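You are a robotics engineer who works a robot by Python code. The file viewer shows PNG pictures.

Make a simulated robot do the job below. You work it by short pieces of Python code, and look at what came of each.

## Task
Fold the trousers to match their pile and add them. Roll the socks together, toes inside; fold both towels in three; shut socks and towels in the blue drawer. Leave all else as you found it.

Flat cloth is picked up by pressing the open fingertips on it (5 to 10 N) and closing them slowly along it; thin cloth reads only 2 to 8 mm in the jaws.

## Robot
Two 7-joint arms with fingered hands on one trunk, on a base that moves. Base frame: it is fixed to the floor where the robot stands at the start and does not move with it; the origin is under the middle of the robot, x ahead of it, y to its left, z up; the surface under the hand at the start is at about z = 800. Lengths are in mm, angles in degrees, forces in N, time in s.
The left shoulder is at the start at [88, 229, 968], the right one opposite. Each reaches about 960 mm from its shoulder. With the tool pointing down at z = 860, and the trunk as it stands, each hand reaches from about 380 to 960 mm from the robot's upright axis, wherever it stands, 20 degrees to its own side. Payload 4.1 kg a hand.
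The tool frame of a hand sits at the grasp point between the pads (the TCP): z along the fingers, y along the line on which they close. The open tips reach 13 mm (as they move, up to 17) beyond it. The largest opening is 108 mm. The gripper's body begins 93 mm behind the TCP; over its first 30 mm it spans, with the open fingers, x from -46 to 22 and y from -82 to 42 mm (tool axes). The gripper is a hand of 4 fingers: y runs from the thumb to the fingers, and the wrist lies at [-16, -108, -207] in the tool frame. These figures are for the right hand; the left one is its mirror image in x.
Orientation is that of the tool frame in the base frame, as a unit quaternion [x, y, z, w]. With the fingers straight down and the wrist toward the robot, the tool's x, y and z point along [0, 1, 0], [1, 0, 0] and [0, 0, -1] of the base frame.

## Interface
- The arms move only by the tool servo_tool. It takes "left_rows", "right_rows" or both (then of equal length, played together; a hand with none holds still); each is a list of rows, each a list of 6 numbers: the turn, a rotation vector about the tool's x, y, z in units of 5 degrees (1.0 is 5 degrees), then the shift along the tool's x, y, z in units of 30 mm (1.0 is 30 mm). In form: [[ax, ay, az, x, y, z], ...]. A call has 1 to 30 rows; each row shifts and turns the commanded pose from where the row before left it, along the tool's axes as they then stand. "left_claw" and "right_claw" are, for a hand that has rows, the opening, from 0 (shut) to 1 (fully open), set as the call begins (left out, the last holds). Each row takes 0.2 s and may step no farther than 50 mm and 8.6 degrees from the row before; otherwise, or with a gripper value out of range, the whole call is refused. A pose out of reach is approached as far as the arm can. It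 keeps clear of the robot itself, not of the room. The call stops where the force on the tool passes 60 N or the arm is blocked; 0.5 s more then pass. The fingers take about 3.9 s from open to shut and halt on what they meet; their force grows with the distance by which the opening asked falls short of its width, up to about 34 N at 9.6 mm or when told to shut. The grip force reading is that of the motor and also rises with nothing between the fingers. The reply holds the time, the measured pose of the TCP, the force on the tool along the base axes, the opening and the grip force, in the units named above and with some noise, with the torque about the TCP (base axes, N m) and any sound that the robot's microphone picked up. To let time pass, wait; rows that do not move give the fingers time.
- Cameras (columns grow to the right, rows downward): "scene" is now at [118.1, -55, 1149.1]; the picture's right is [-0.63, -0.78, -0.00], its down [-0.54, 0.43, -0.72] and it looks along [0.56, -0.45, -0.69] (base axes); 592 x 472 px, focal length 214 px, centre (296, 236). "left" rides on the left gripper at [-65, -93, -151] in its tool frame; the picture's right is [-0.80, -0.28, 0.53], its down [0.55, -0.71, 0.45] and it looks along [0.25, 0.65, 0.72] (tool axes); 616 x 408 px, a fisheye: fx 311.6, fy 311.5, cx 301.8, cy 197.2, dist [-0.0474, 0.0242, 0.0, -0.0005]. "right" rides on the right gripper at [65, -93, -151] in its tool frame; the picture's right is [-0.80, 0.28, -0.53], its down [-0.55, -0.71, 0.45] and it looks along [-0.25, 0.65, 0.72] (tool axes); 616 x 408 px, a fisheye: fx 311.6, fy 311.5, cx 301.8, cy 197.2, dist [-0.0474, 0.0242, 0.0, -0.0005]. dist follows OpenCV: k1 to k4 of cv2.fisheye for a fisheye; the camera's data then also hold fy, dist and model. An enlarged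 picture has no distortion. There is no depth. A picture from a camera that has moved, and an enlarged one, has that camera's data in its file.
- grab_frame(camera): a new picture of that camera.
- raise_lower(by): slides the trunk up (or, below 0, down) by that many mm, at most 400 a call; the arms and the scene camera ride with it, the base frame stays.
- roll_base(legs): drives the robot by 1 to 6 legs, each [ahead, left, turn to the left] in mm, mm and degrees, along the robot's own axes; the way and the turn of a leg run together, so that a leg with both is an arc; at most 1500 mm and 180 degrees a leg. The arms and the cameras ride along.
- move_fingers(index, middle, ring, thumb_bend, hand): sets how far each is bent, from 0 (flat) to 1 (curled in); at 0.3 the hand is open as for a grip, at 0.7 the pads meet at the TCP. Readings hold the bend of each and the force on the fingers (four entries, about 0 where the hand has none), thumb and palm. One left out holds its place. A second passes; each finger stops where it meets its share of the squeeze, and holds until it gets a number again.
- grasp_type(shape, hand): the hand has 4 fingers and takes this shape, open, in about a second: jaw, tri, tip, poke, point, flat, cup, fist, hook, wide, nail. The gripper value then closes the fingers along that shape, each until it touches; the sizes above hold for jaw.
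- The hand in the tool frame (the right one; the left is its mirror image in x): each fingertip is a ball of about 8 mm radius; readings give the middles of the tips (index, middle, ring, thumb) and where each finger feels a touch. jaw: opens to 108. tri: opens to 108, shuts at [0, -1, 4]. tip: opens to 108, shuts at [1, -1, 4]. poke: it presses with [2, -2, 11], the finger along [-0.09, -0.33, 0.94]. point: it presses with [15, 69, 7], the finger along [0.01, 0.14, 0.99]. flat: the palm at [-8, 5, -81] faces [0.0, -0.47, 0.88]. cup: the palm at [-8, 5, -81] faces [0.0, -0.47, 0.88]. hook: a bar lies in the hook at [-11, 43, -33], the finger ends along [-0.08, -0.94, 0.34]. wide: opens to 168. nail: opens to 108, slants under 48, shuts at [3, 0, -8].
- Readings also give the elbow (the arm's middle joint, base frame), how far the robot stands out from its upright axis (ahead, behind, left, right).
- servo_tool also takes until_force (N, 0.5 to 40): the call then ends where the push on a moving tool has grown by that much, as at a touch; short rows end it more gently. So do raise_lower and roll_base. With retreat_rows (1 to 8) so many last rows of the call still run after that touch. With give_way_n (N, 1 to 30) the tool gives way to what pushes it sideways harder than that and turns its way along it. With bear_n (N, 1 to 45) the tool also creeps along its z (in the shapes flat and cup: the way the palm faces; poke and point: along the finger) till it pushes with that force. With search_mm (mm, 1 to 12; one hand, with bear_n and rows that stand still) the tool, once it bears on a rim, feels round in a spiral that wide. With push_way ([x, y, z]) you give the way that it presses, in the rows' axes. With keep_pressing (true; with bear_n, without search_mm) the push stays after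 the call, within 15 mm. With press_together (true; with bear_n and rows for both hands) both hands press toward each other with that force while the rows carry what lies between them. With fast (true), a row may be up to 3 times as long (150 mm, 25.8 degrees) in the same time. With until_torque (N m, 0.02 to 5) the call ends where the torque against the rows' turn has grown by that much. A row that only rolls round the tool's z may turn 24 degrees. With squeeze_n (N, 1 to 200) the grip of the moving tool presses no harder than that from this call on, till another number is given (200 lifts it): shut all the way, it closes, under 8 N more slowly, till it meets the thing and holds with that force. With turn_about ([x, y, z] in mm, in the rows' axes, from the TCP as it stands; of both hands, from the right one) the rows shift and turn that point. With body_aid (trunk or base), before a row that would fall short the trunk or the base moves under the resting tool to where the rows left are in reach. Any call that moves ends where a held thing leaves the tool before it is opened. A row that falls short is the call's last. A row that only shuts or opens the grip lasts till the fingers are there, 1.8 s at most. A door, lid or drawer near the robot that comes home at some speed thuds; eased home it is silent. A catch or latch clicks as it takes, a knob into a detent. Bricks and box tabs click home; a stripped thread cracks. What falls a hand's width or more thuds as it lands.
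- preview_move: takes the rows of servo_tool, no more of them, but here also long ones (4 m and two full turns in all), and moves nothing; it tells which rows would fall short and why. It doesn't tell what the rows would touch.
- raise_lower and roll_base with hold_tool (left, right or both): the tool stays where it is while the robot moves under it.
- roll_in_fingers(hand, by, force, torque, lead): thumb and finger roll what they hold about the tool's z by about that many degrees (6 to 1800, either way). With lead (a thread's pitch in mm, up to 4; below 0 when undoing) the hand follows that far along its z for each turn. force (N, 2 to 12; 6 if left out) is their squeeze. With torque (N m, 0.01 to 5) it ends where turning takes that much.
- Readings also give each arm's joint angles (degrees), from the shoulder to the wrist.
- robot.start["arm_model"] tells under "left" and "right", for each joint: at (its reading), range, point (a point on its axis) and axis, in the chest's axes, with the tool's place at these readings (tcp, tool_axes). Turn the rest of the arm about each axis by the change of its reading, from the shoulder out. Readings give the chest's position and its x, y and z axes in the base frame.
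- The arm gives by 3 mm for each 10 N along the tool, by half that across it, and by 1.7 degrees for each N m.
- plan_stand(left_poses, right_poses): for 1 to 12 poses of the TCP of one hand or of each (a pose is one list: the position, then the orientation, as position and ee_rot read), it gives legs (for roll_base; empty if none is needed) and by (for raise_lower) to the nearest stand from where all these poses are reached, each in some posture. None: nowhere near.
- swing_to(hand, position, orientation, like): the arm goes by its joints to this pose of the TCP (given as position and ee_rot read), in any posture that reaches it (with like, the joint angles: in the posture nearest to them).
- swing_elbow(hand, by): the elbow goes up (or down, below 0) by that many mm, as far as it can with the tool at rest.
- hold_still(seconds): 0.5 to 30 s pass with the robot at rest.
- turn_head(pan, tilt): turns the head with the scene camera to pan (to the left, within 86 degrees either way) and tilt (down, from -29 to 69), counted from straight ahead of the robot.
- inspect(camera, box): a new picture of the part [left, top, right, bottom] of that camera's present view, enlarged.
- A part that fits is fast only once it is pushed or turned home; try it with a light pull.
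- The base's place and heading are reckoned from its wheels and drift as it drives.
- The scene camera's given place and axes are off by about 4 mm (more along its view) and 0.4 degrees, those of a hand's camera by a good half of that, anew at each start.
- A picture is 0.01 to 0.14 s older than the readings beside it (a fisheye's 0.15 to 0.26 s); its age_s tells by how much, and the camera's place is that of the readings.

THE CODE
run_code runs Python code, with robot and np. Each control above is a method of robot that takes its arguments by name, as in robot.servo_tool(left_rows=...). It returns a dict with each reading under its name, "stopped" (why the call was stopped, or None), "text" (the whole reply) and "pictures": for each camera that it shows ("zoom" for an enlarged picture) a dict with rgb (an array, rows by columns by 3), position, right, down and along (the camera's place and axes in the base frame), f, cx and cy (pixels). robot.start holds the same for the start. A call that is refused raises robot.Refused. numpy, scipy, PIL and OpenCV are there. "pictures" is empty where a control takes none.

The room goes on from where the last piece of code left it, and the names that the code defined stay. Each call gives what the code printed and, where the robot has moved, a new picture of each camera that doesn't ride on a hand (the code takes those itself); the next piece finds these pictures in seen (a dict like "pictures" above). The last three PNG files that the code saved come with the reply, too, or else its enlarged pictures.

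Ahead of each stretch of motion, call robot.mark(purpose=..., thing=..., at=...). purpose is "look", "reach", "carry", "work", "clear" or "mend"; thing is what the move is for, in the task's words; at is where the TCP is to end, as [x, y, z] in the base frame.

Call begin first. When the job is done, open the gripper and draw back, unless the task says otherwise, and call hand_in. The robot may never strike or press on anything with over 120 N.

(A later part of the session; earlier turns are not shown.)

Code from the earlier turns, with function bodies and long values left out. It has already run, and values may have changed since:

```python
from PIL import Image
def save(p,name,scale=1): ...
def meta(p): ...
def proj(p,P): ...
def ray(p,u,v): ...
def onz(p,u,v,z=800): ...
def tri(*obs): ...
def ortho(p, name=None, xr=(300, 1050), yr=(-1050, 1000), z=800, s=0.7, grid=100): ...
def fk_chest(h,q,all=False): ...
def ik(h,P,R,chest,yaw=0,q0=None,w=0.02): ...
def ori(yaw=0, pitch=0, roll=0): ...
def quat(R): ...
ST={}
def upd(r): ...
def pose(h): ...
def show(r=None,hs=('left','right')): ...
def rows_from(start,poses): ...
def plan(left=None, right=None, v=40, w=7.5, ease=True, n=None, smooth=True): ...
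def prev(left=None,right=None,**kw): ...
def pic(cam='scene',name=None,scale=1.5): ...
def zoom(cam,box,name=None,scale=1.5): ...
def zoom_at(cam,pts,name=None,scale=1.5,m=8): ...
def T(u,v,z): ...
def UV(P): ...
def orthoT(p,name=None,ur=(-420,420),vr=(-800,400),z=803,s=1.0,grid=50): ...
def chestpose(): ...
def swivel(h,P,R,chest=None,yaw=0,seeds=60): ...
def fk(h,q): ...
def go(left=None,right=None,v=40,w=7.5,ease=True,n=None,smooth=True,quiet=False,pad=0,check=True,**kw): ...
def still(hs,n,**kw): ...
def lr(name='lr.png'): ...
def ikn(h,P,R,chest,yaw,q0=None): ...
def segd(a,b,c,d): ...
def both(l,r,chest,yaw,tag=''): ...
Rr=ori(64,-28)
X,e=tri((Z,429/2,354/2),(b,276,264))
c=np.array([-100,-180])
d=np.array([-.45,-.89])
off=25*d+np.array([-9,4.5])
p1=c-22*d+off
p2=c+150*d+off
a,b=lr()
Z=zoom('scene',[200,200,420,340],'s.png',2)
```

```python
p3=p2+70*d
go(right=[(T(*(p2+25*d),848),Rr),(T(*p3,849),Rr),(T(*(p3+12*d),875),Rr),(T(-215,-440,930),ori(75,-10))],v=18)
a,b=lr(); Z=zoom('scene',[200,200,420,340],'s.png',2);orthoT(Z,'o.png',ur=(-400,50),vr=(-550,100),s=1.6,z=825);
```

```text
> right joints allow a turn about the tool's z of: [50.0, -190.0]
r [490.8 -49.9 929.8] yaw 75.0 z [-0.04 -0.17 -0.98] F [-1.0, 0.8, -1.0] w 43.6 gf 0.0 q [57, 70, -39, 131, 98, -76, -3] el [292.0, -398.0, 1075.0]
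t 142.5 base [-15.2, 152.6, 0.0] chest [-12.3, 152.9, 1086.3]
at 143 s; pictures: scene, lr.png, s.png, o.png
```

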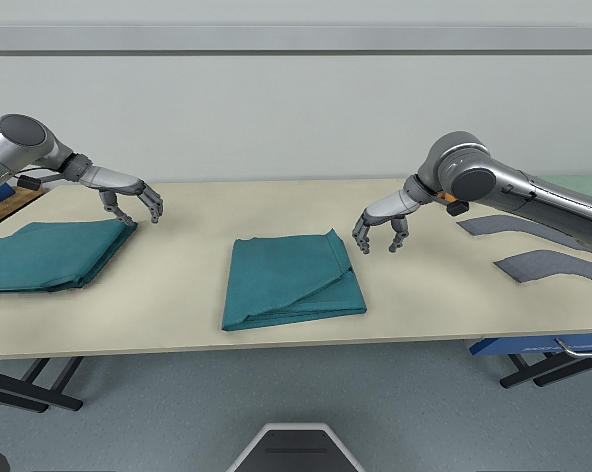

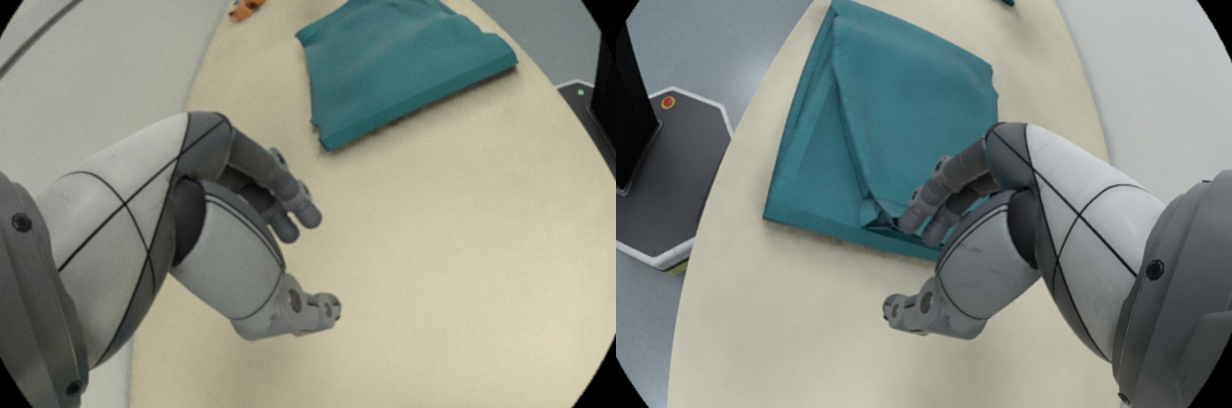

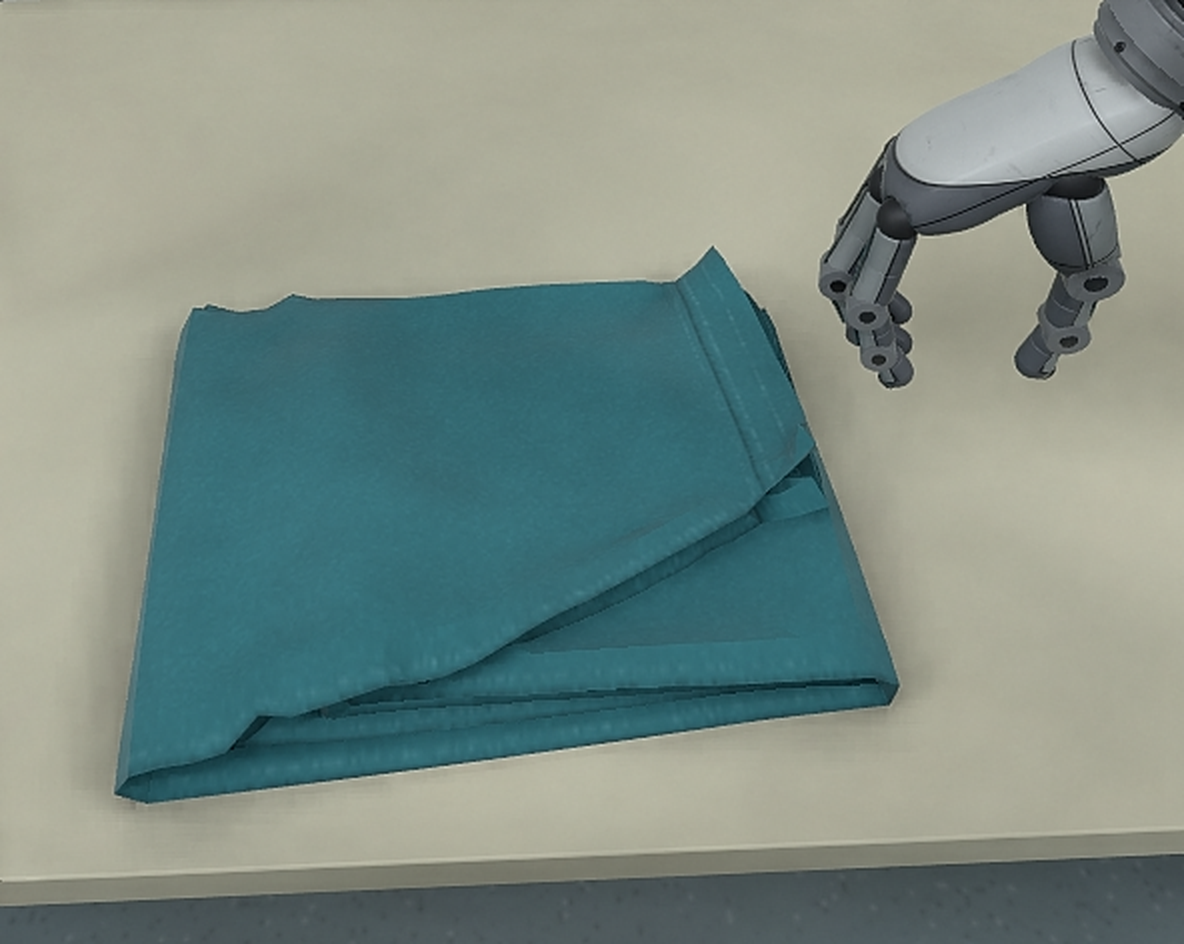

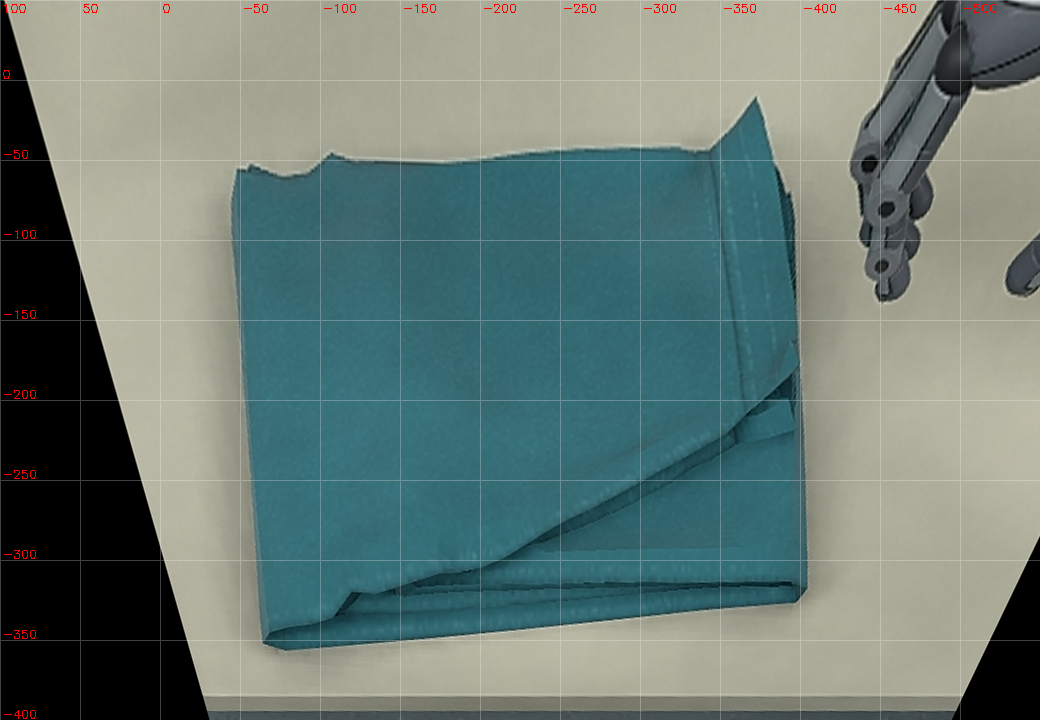

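```python
robot.mark(purpose='reach',thing='trousers',at=T(-190,-215,815).tolist())
show(robot.roll_base(legs=[[-30,200,0]]))
print(UV(pose('left')[0]),UV(pose('right')[0]))
show(robot.grasp_type(shape='wide',hand='right')); print(ST['right_fingertips'])
for yw in (-20,20,70,120,160):
    q,e,pts,_=ikn('right',T(-190+(yw+20)/180*90,-215+(yw+20)/180*40,815),ori(yw),*chestpose()); print(yw,q.round(),round(e),pts[3].round())
```

```text
l [548.6 766.2 948.3] yaw -70.0 z [ 0. -0. -1.] F [0.0, -1.8, -0.7] w 42.0 gf 0.0 q [42, 76, -18, 99, 110, -84, -39] el [200.0, 937.0, 1058.0]
r [460.8 151.6 930. ] yaw 74.9 z [-0.04 -0.17 -0.98] F [0.0, -0.3, -1.3] w 43.6 gf 0.1 q [57, 70, -39, 131, 97, -76, -3] el [261.9, -197.0, 1075.0]
t 144.5 base [-44.2, 352.9, -0.1] chest [-42.0, 354.6, 1086.3]
[-121.3  371.8  948.3] [-235.8 -238.3  930. ]
l [548.9 765.  948.7] yaw -70.1 z [ 0. -0. -1.] F [-0.8, -1.9, -0.5] w 42.0 gf 0.0 q [42, 76, -18, 99, 110, -84, -39] el [201.0, 937.0, 1058.0]
r [461.  150.4 929.7] yaw 74.9 z [-0.04 -0.17 -0.98] F [-0.8, 0.6, -1.9] w 156.6 gf 0.1 q [57, 70, -39, 131, 97, -76, -3] el [261.9, -197.0, 1075.0]
t 145.4 base [-44.1, 352.7, -0.1] chest [-42.0, 353.6, 1086.3]
[[9.3, 90.0, -17.7], [-8.9, 89.5, -17.5], [-27.7, 87.5, -19.0], [-8.9, -87.5, -12.2]]
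-20 [  42.   44.  -53.  134.   26. -112.   91.] 0 [ 290. -101.  901.]
20 [ 35.  47. -40. 131.  37. -86.  48.] 0 [ 254. -128.  891.]
70 [ 41.  48. -33. 115.  76. -75. -12.] 0 [ 281. -125.  920.]
120 [ 56.  39. -37.  89. 101. -96. -65.] 0 [357. -56. 960.]
160 [  70.   31.  -52.   69.  107. -112. -105.] 0 [ 407.   21. 1018.]
at 145 s; pictures: scene
```

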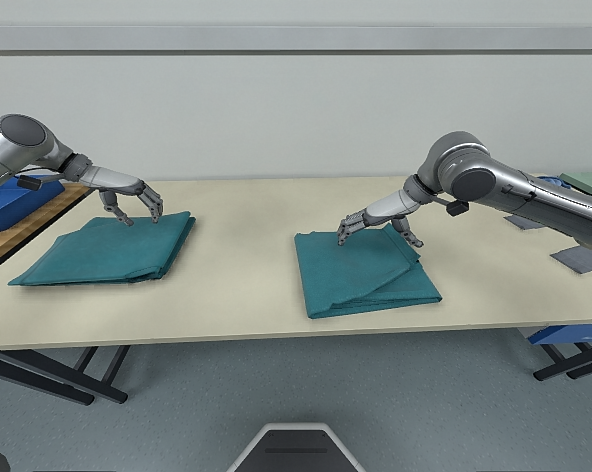

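```python
def prevL(left=None,right=None):
    kw={}
    for h,l in(('left',left),('right',right)):
        if l is not None: kw[h+'_rows']=rows_from(pose(h),[(np.array(P,float),R) for P,R in l])
    t=robot.preview_move(**kw)['text']; return '\n'.join(x for x in t.split('\n') if 'fingertips' not in x)
for y0,y1 in ((165,-18),(175,-8),(155,-28),(-15,162),(-5,172)):
    seq=[(T(-190,-215,880),ori((75+y0)/2,-2)),(T(-190,-215,850),ori(y0,-2)),(T(-190,-215,810),ori(y0,-2))]
    for s in np.linspace(0,1,10)[1:]: seq.append((T(-190+95*min(1,1.5*s),-215+50*s,810),ori(y0+(y1-y0)*s,-2)))
    print(y0,y1,prevL(right=seq))
```

```text
165 -18 every row is in reach
175 -8 every row is in reach
155 -28 every row is in reach
-15 162 every row is in reach
-5 172 every row is in reach
at 146 s; pictures: scene
```

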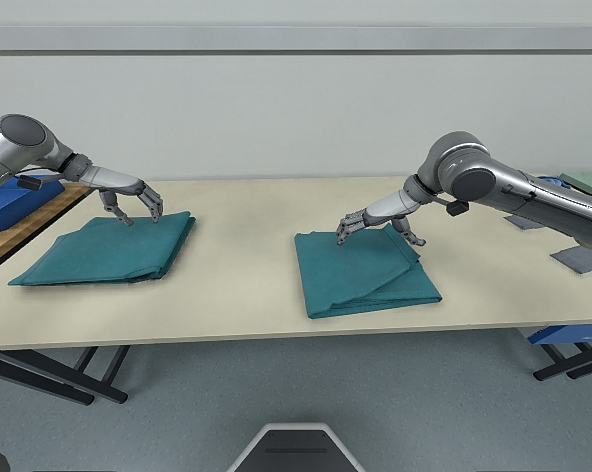

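```python
go(right=[(T(-200,-220,885),ori(135,-4)),(T(-192,-215,850),ori(160,-2)),(T(-192,-215,822),ori(160,-2))],v=30,w=8)
still(['right'],5,bear_n=12)
robot.mark(purpose='work',thing='trousers',at=T(-95,-165,810).tolist())
z=pose('right')[0][2]
go(right=[(T(-150,-205,z),ori(115,-2))],w=6,bear_n=12)
Z=zoom('scene',[250,190,470,340],'s.png',2); a,b=lr()
```

```text
> right joints allow a turn about the tool's z of: [230.0, -100.0]
r [503.5 177.7 822.1] yaw 159.8 z [ 0.03 -0.01 -1.  ] F [-1.5, -1.0, 0.8] w 166.8 gf 0.0 q [67, 49, -58, 99, 117, -101, -94] el [362.0, -90.0, 1041.0]
t 149.0 base [-44.1, 352.7, -0.1] chest [-41.6, 354.1, 1086.7]
  > right joints allow a turn about the tool's z of: [230.0, -100.0]
r [503.1 177.2 808.9] yaw 159.6 z [ 0.02 -0.01 -1.  ] F [0.8, 0.5, 4.9] w 166.8 gf 0.0 q [66, 49, -58, 98, 116, -100, -95] el [361.0, -89.0, 1033.0]
t 150.4 base [-44.1, 352.7, -0.1] chest [-41.7, 354.2, 1086.8]
    right finger forces [0.0, 0.0, 0.1, 0.1, 0.0, 0.0] tips [[8.1, 91.9, -19.6], [-9.6, 91.9, -19.8], [-27.7, 91.9, -22.0], [-9.9, -90.3, -15.6]]
  > right joints allow a turn about the tool's z of: [200.0, -140.0]
r [544.6 190.6 804.8] yaw 116.2 z [ 0.02 -0.01 -1.  ] F [-4.2, 1.0, 10.3] w 168.0 gf 0.0 q [61, 53, -54, 99, 111, -78, -64] el [335.9, -119.0, 1021.0]
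t 152.9 base [-44.1, 352.7, -0.1] chest [-42.9, 354.1, 1086.8]
at 153 s; pictures: scene, s.png, lr.png
```

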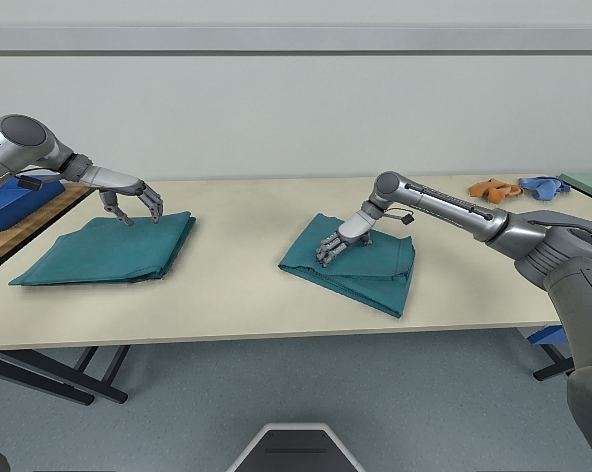

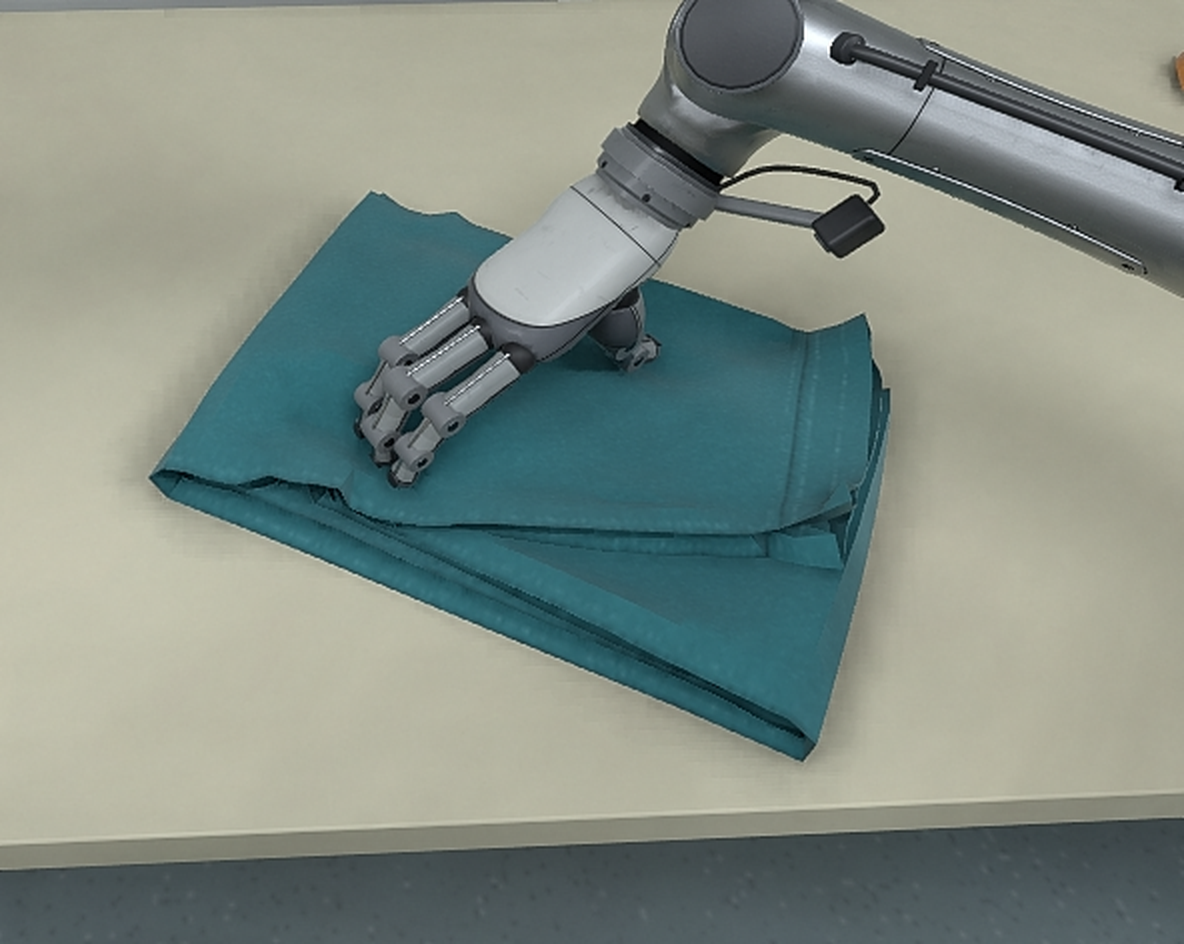

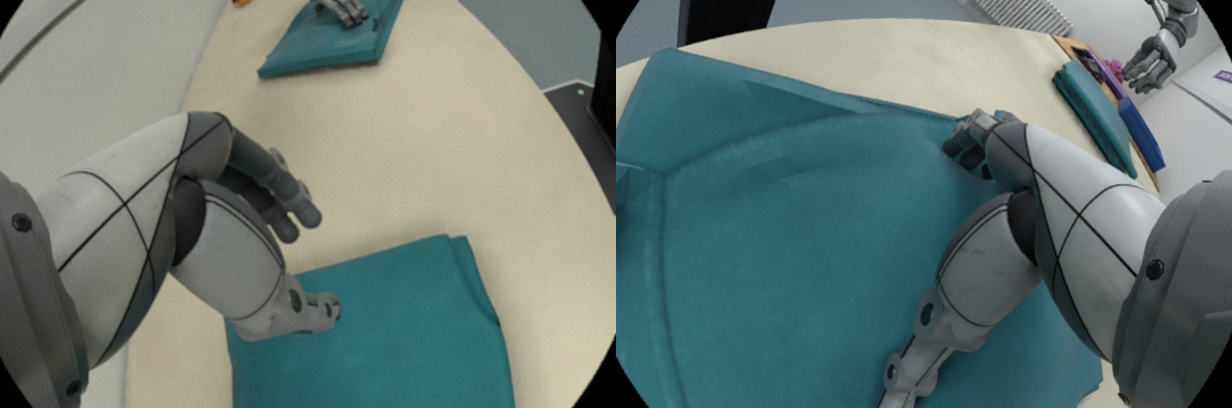

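```python
z=pose('right')[0][2]
go(right=[(T(-115,-170,z),ori(48,-2)),(T(-95,-120,z),ori(-21,-2))],w=7,bear_n=12)
Z=zoom('scene',[0,190,440,330],'s.png',2); a,b=lr(); orthoT(Z,'o.png',ur=(-400,200),vr=(-400,800),s=1.2,z=825);
```

```text
> right joints allow a turn about the tool's z of: [70.0, -260.0]
r [600.  273.7 803.2] yaw -21.0 z [-0.   -0.02 -1.  ] F [0.5, -1.9, 11.8] w 168.0 gf 0.1 q [55, 30, -59, 110, 26, -107, 91] el [361.0, 0.0, 918.0]
t 158.3 base [-44.1, 352.7, -0.1] chest [-42.8, 354.8, 1086.8]
at 159 s; pictures: scene, s.png, lr.png, o.png
```

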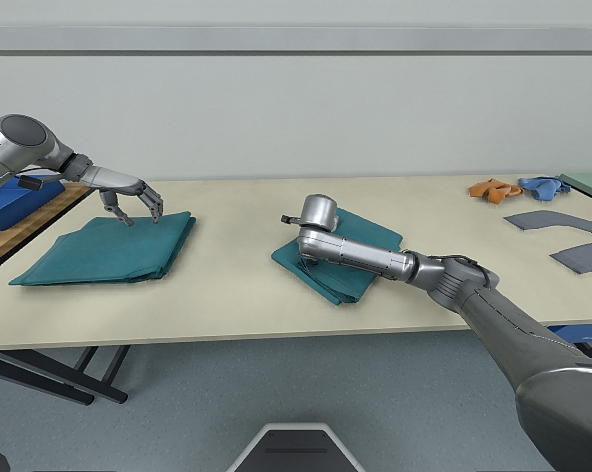

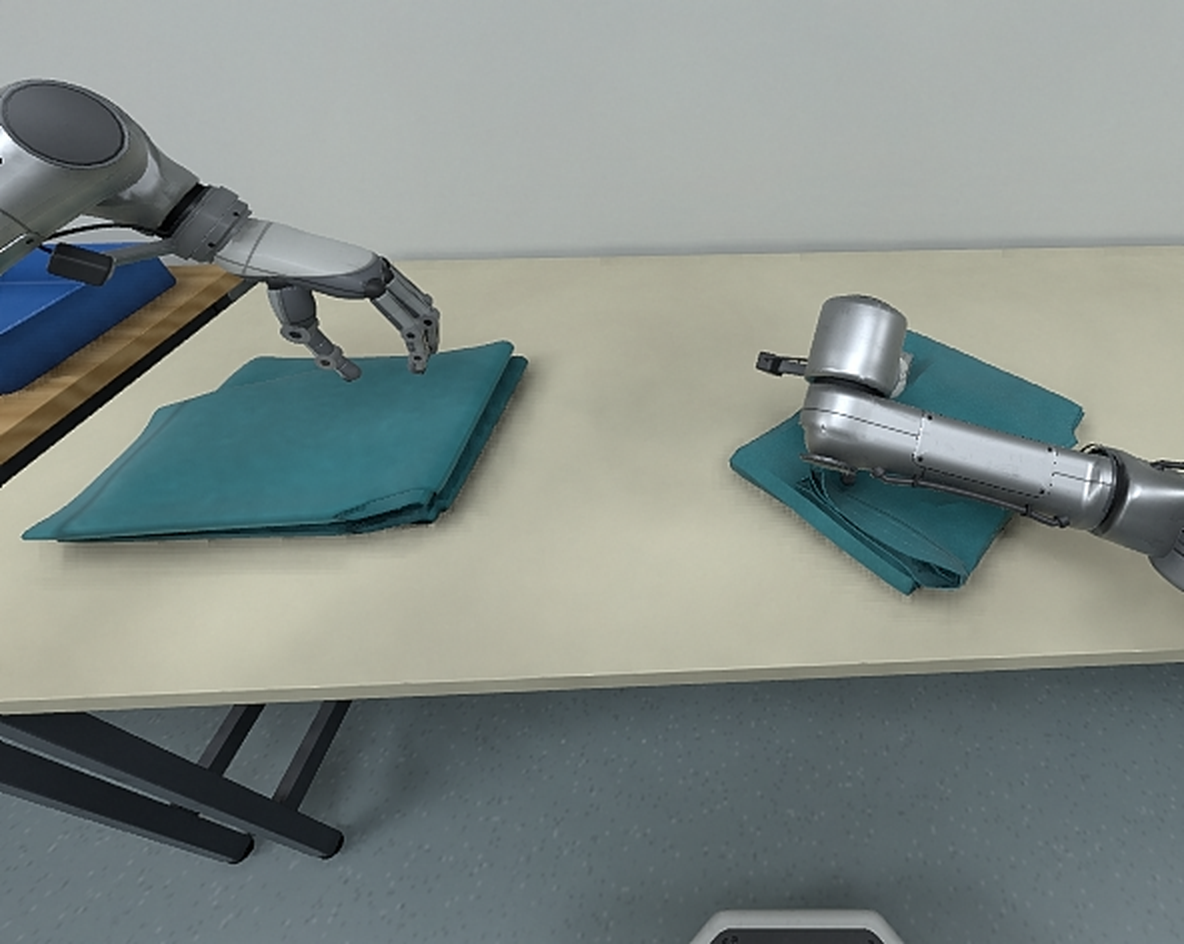

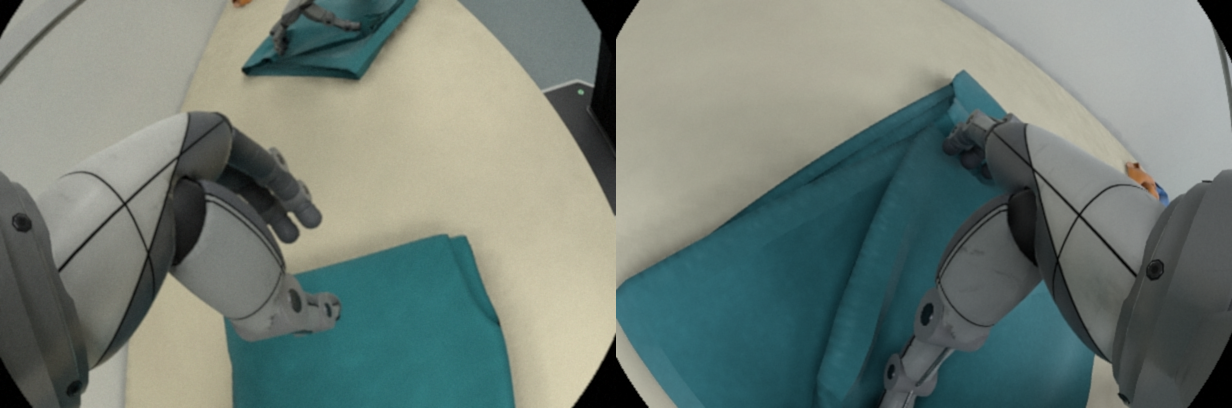

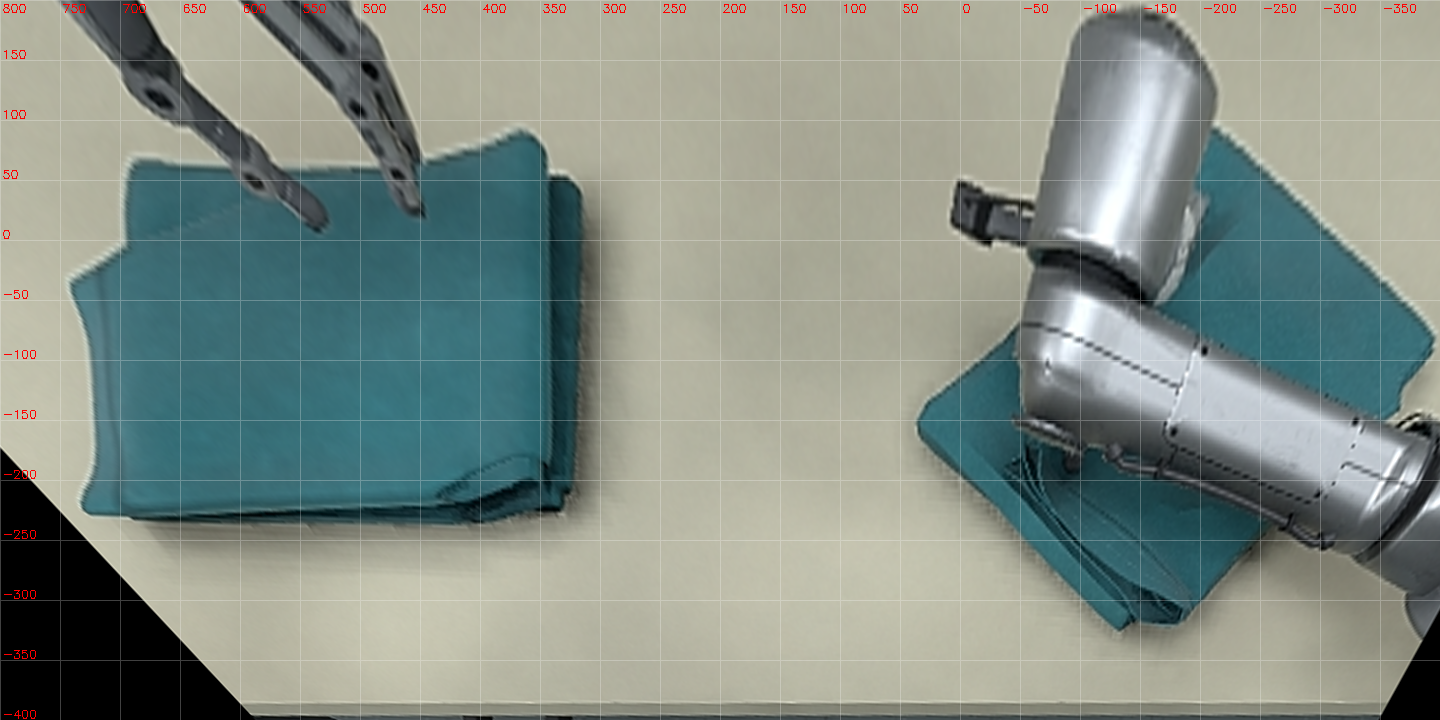

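```python
robot.mark(purpose='reach',thing='trousers',at=T(-115,-175,810).tolist())
go(right=[(T(-95,-120,845),ori(-21,-2)),(T(-115,-170,880),ori(20,-2)),(T(-125,-180,880),ori(70,-2))],w=8,v=30)
Z=zoom('scene',[240,180,440,330],'s.png',2); a,b=lr(); orthoT(Z,'o.png',ur=(-400,200),vr=(-500,100),s=1.5,z=825);
```

```text
> right joints allow a turn about the tool's z of: [160.0, -170.0]
r [568.8 215.  873.8] yaw 69.2 z [-0.03 -0.02 -1.  ] F [0.0, -1.1, -0.8] w 167.6 gf 0.1 q [58, 56, -47, 113, 86, -68, -5] el [320.0, -137.0, 1019.0]
t 162.6 base [-44.1, 352.7, -0.1] chest [-41.6, 353.9, 1086.9]
at 163 s; pictures: scene, s.png, lr.png, o.png
```

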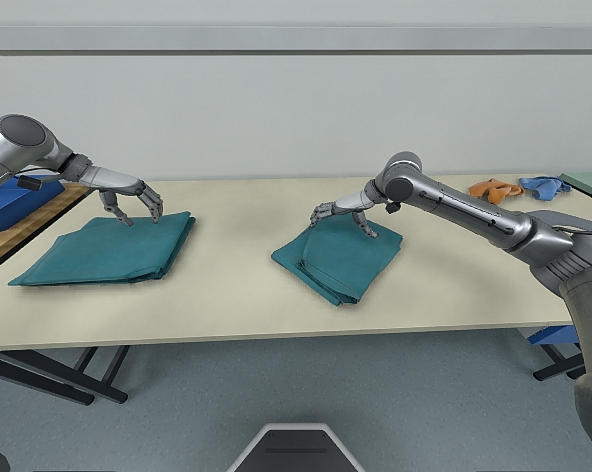

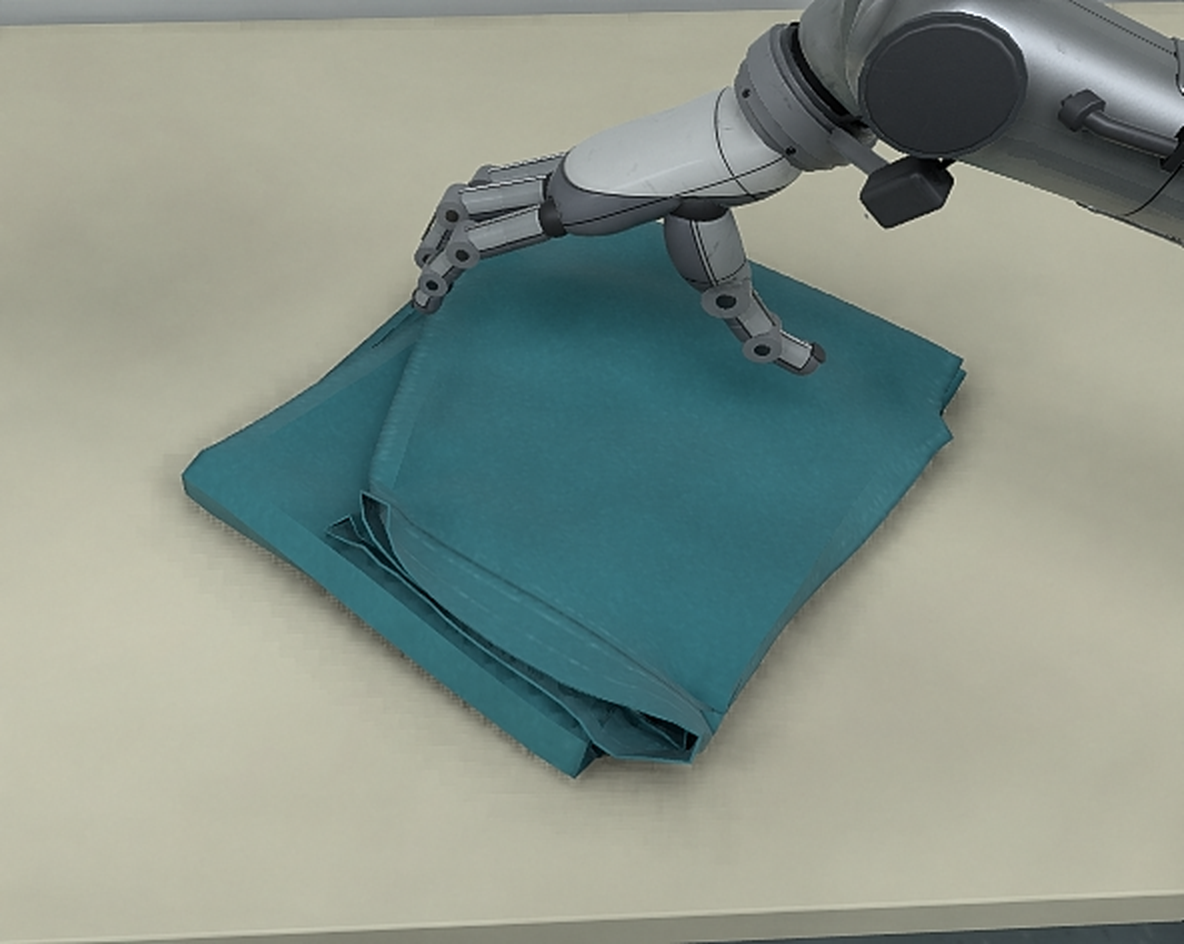

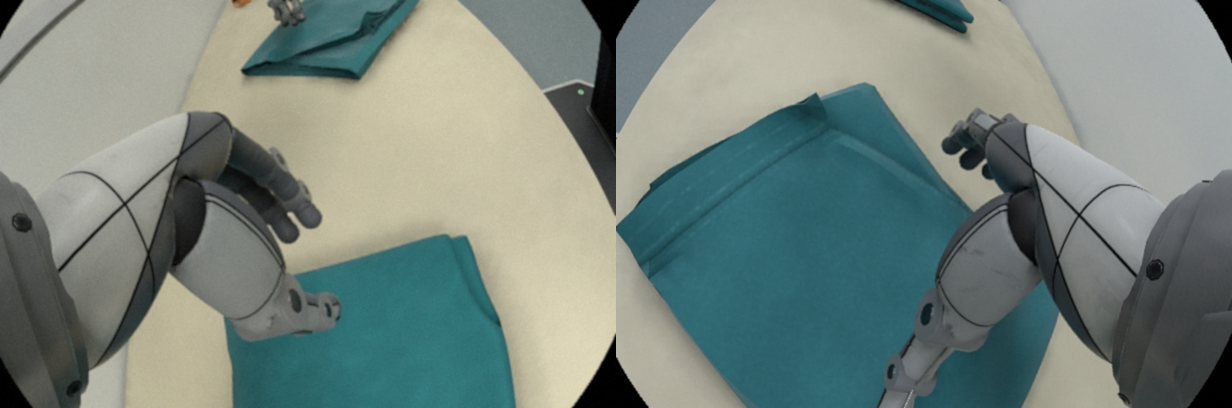

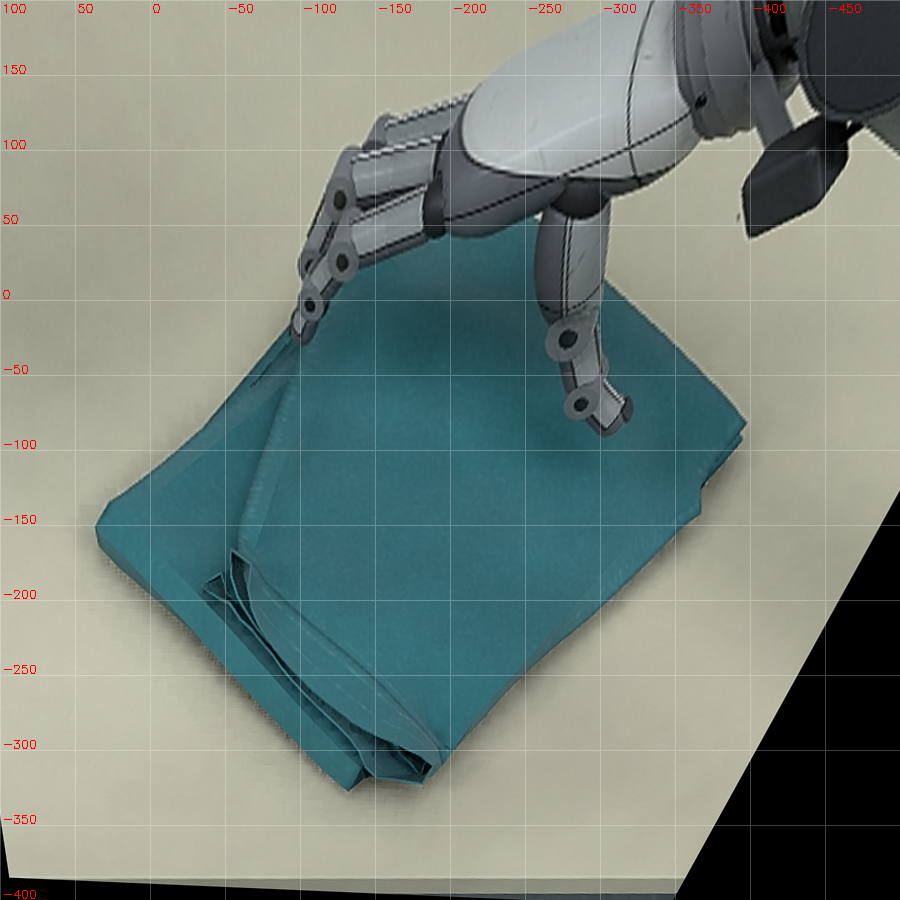

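```python
go(right=[(T(-116,-172,865),ori(125,-1)),(T(-114,-168,850),ori(139,-1)),(T(-114,-168,826),ori(139,-1))],v=30,w=8,right_claw=.82)
still(['right'],6,bear_n=12)
robot.mark(purpose='work',thing='trousers',at=T(-88,-120,810).tolist())
z=pose('right')[0][2]
go(right=[(T(-88,-120,z),ori(92,-1))],w=5,bear_n=12)
Z=zoom('scene',[0,190,440,330],'s.png',2); a,b=lr(); orthoT(Z,'o.png',ur=(-400,200),vr=(-400,800),s=1.2,z=825);
```

```text
> right joints allow a turn about the tool's z of: [230.0, -100.0]
r [580.  227.2 826.6] yaw 139.0 z [ 0.01 -0.01 -1.  ] F [-0.9, -0.8, 0.0] w 136.8 gf 0.1 q [66, 38, -49, 82, 109, -100, -82] el [387.0, -30.0, 1012.0]
t 165.4 base [-44.1, 352.7, -0.1] chest [-41.3, 354.5, 1087.0]
  > right joints allow a turn about the tool's z of: [230.0, -100.0]
r [579.3 227.4 818.5] yaw 138.9 z [ 0.02 -0.01 -1.  ] F [-2.5, -0.7, 13.8] w 132.0 gf 7.9 q [66, 38, -49, 82, 108, -99, -82] el [386.0, -30.0, 1006.0]
t 167.1 base [-44.2, 352.7, -0.1] chest [-42.9, 354.7, 1087.1]
    right finger forces [0.0, 0.1, 0.0, 0.0, 0.0, 0.0] tips [[8.8, 71.3, -2.6], [-8.7, 73.0, -2.0], [-27.1, 72.5, -7.3], [-9.2, -74.0, -4.1]]
  > right joints allow a turn about the tool's z of: [190.0, -140.0]
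r [603.6 275.6 819.6] yaw 92.6 z [ 0.   -0.01 -1.  ] F [-3.3, -4.2, 12.6] w 124.6 gf 0.9 q [60, 41, -48, 94, 93, -74, -36] el [366.0, -57.0, 983.0]
t 169.8 base [-44.2, 352.7, -0.1] chest [-43.0, 354.0, 1087.1]
at 170 s; pictures: scene, s.png, lr.png, o.png
```

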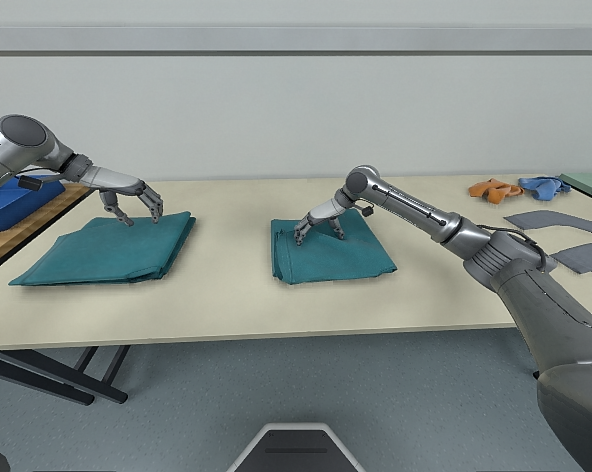

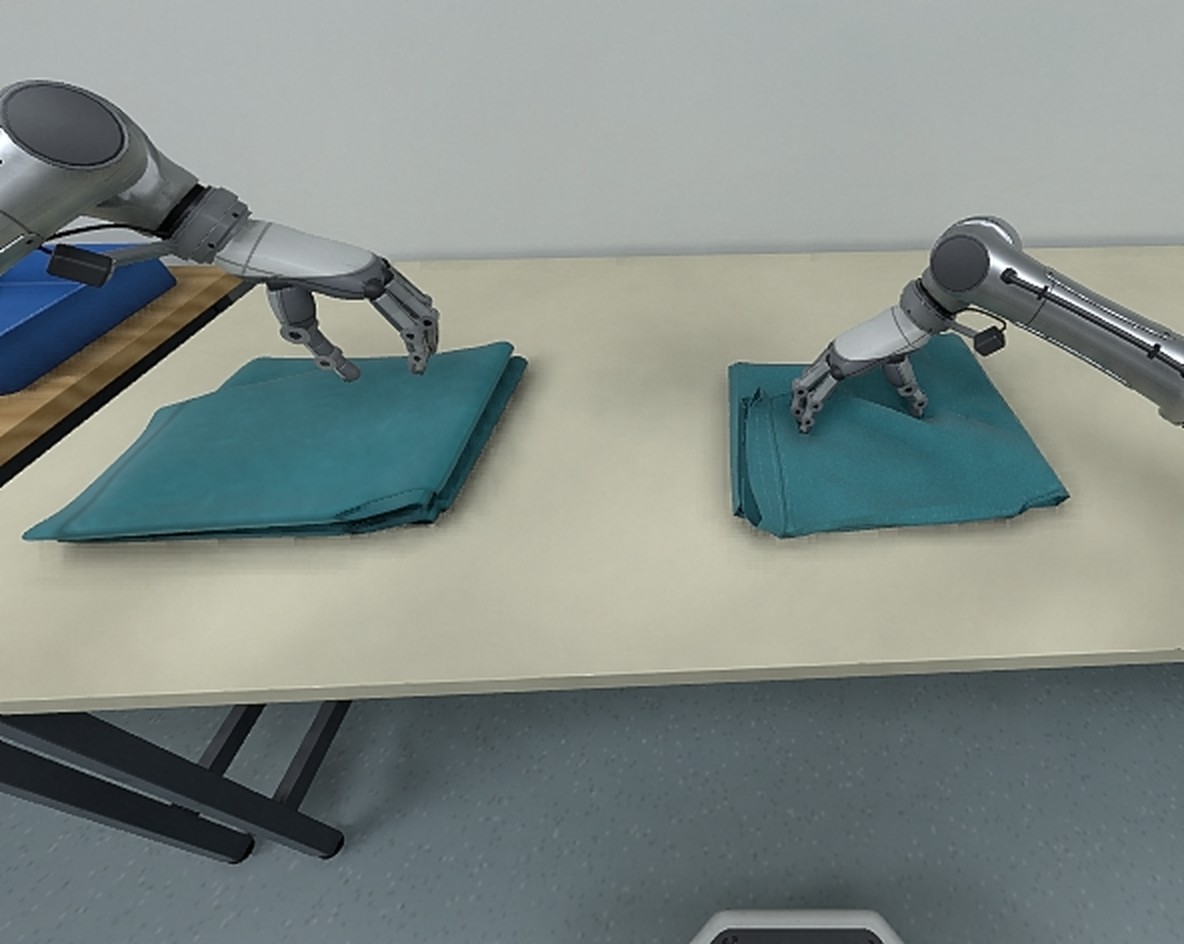

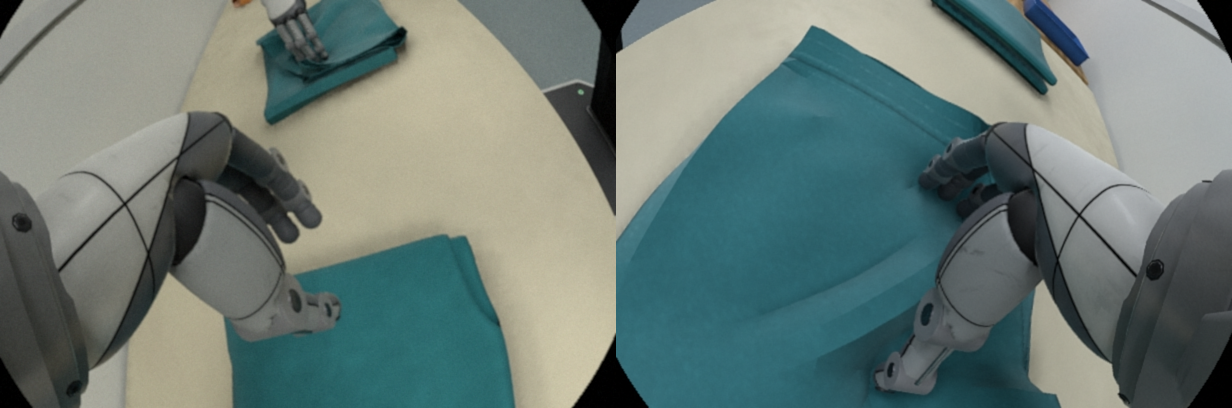

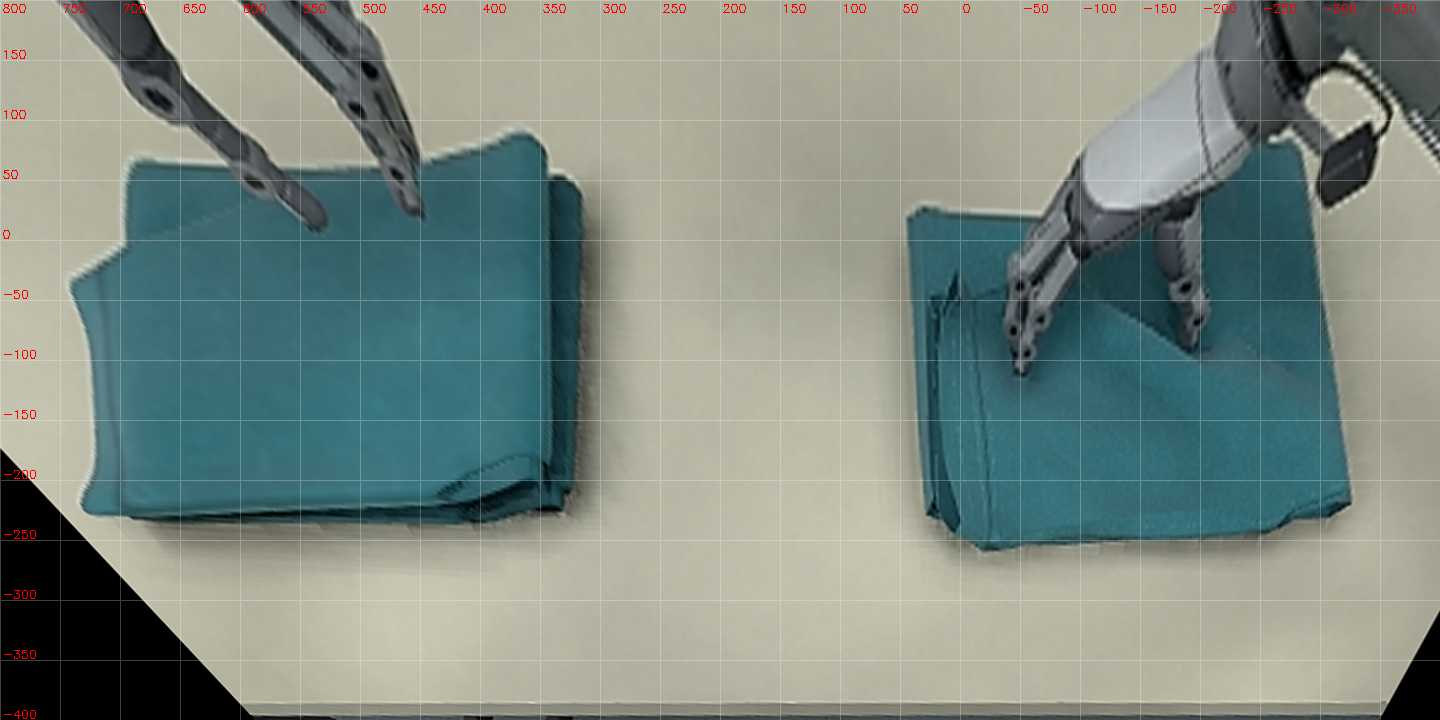

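```python
z=pose('right')[0][2]
go(right=[(T(-85,-120,z),ori(86,-1))],n=4,bear_n=10,right_claw=.88,quiet=True)
robot.mark(purpose='reach',thing='trousers',at=T(-200,20,826).tolist())
go(right=[(T(-85,-118,870),ori(86,-2)),(T(-120,-80,905),ori(90,-10))],left=[(T(-90,300,945),ori(-78,8)),(T(-40,200,930),ori(-85,18))],v=35,quiet=True)
upd(robot.grasp_type(shape='jaw',hand='right'))
go(right=[(T(-200,40,895),ori(92,-30))],left=[(T(0,55,895),ori(-88,30))],right_claw=.44,left_claw=.44,v=25,pad=2)
Z=zoom('scene',[0,190,440,330],'s.png',2); a,b=lr()
A=orthoT(a,None,ur=(-320,100),vr=(-200,120),z=818,s=1.8); Bm=orthoT(b,None,ur=(-320,100),vr=(-200,120),z=818,s=1.8)
Image.fromarray(np.hstack([A,Bm])).save('o.png')
```

```text
STOPPED: stopped in row 4 (right hand): the held thing left the tool; the commanded pose is now the measured one
  > left joints allow a turn about the tool's z of: [130.0, -200.0]
  > right joints allow a turn about the tool's z of: [180.0, -150.0]
  > stopped in row 4 (right hand): the held thing left the tool; the commanded pose is now the measured one
l [594.4 673.7 942.8] yaw -79.8 z [ 0.03 -0.18 -0.98] F [-0.4, 1.0, -1.2] w 42.0 gf 0.2 q [48, 63, -20, 93, 112, -84, -44] el [264.0, 893.0, 1020.0]
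r [603.  282.7 878.7] yaw 86.6 z [-0.   -0.06 -1.  ] F [0.0, -1.1, 0.2] w 147.8 gf 0.0 q [65, 42, -47, 98, 91, -76, -24] el [376.0, -56.0, 1017.0]
t 174.3 base [-44.2, 352.8, -0.1] chest [-41.2, 354.1, 1087.0]
  > left joints allow a turn about the tool's z of: [50.0, -100.0]
  > right joints allow a turn about the tool's z of: [140.0, -90.0]
l [683.4 454.5 895.4] yaw -88.3 z [ 0.02 -0.5  -0.87] F [-1.4, -0.4, 1.2] w 45.4 gf 0.1 q [57, 36, -24, 73, 110, -76, -56] el [365.0, 747.0, 959.0]
r [484.8 431.1 895. ] yaw 92.0 z [ 0.02 -0.5  -0.87] F [0.6, -0.7, -1.1] w 47.6 gf 0.2 q [83, 21, -62, 102, 86, -94, 3] el [428.0, 108.0, 1072.0]
t 178.1 base [-44.2, 352.7, -0.1] chest [-40.6, 354.1, 1086.4]
at 178 s; pictures: scene, s.png, lr.png, o.png
```

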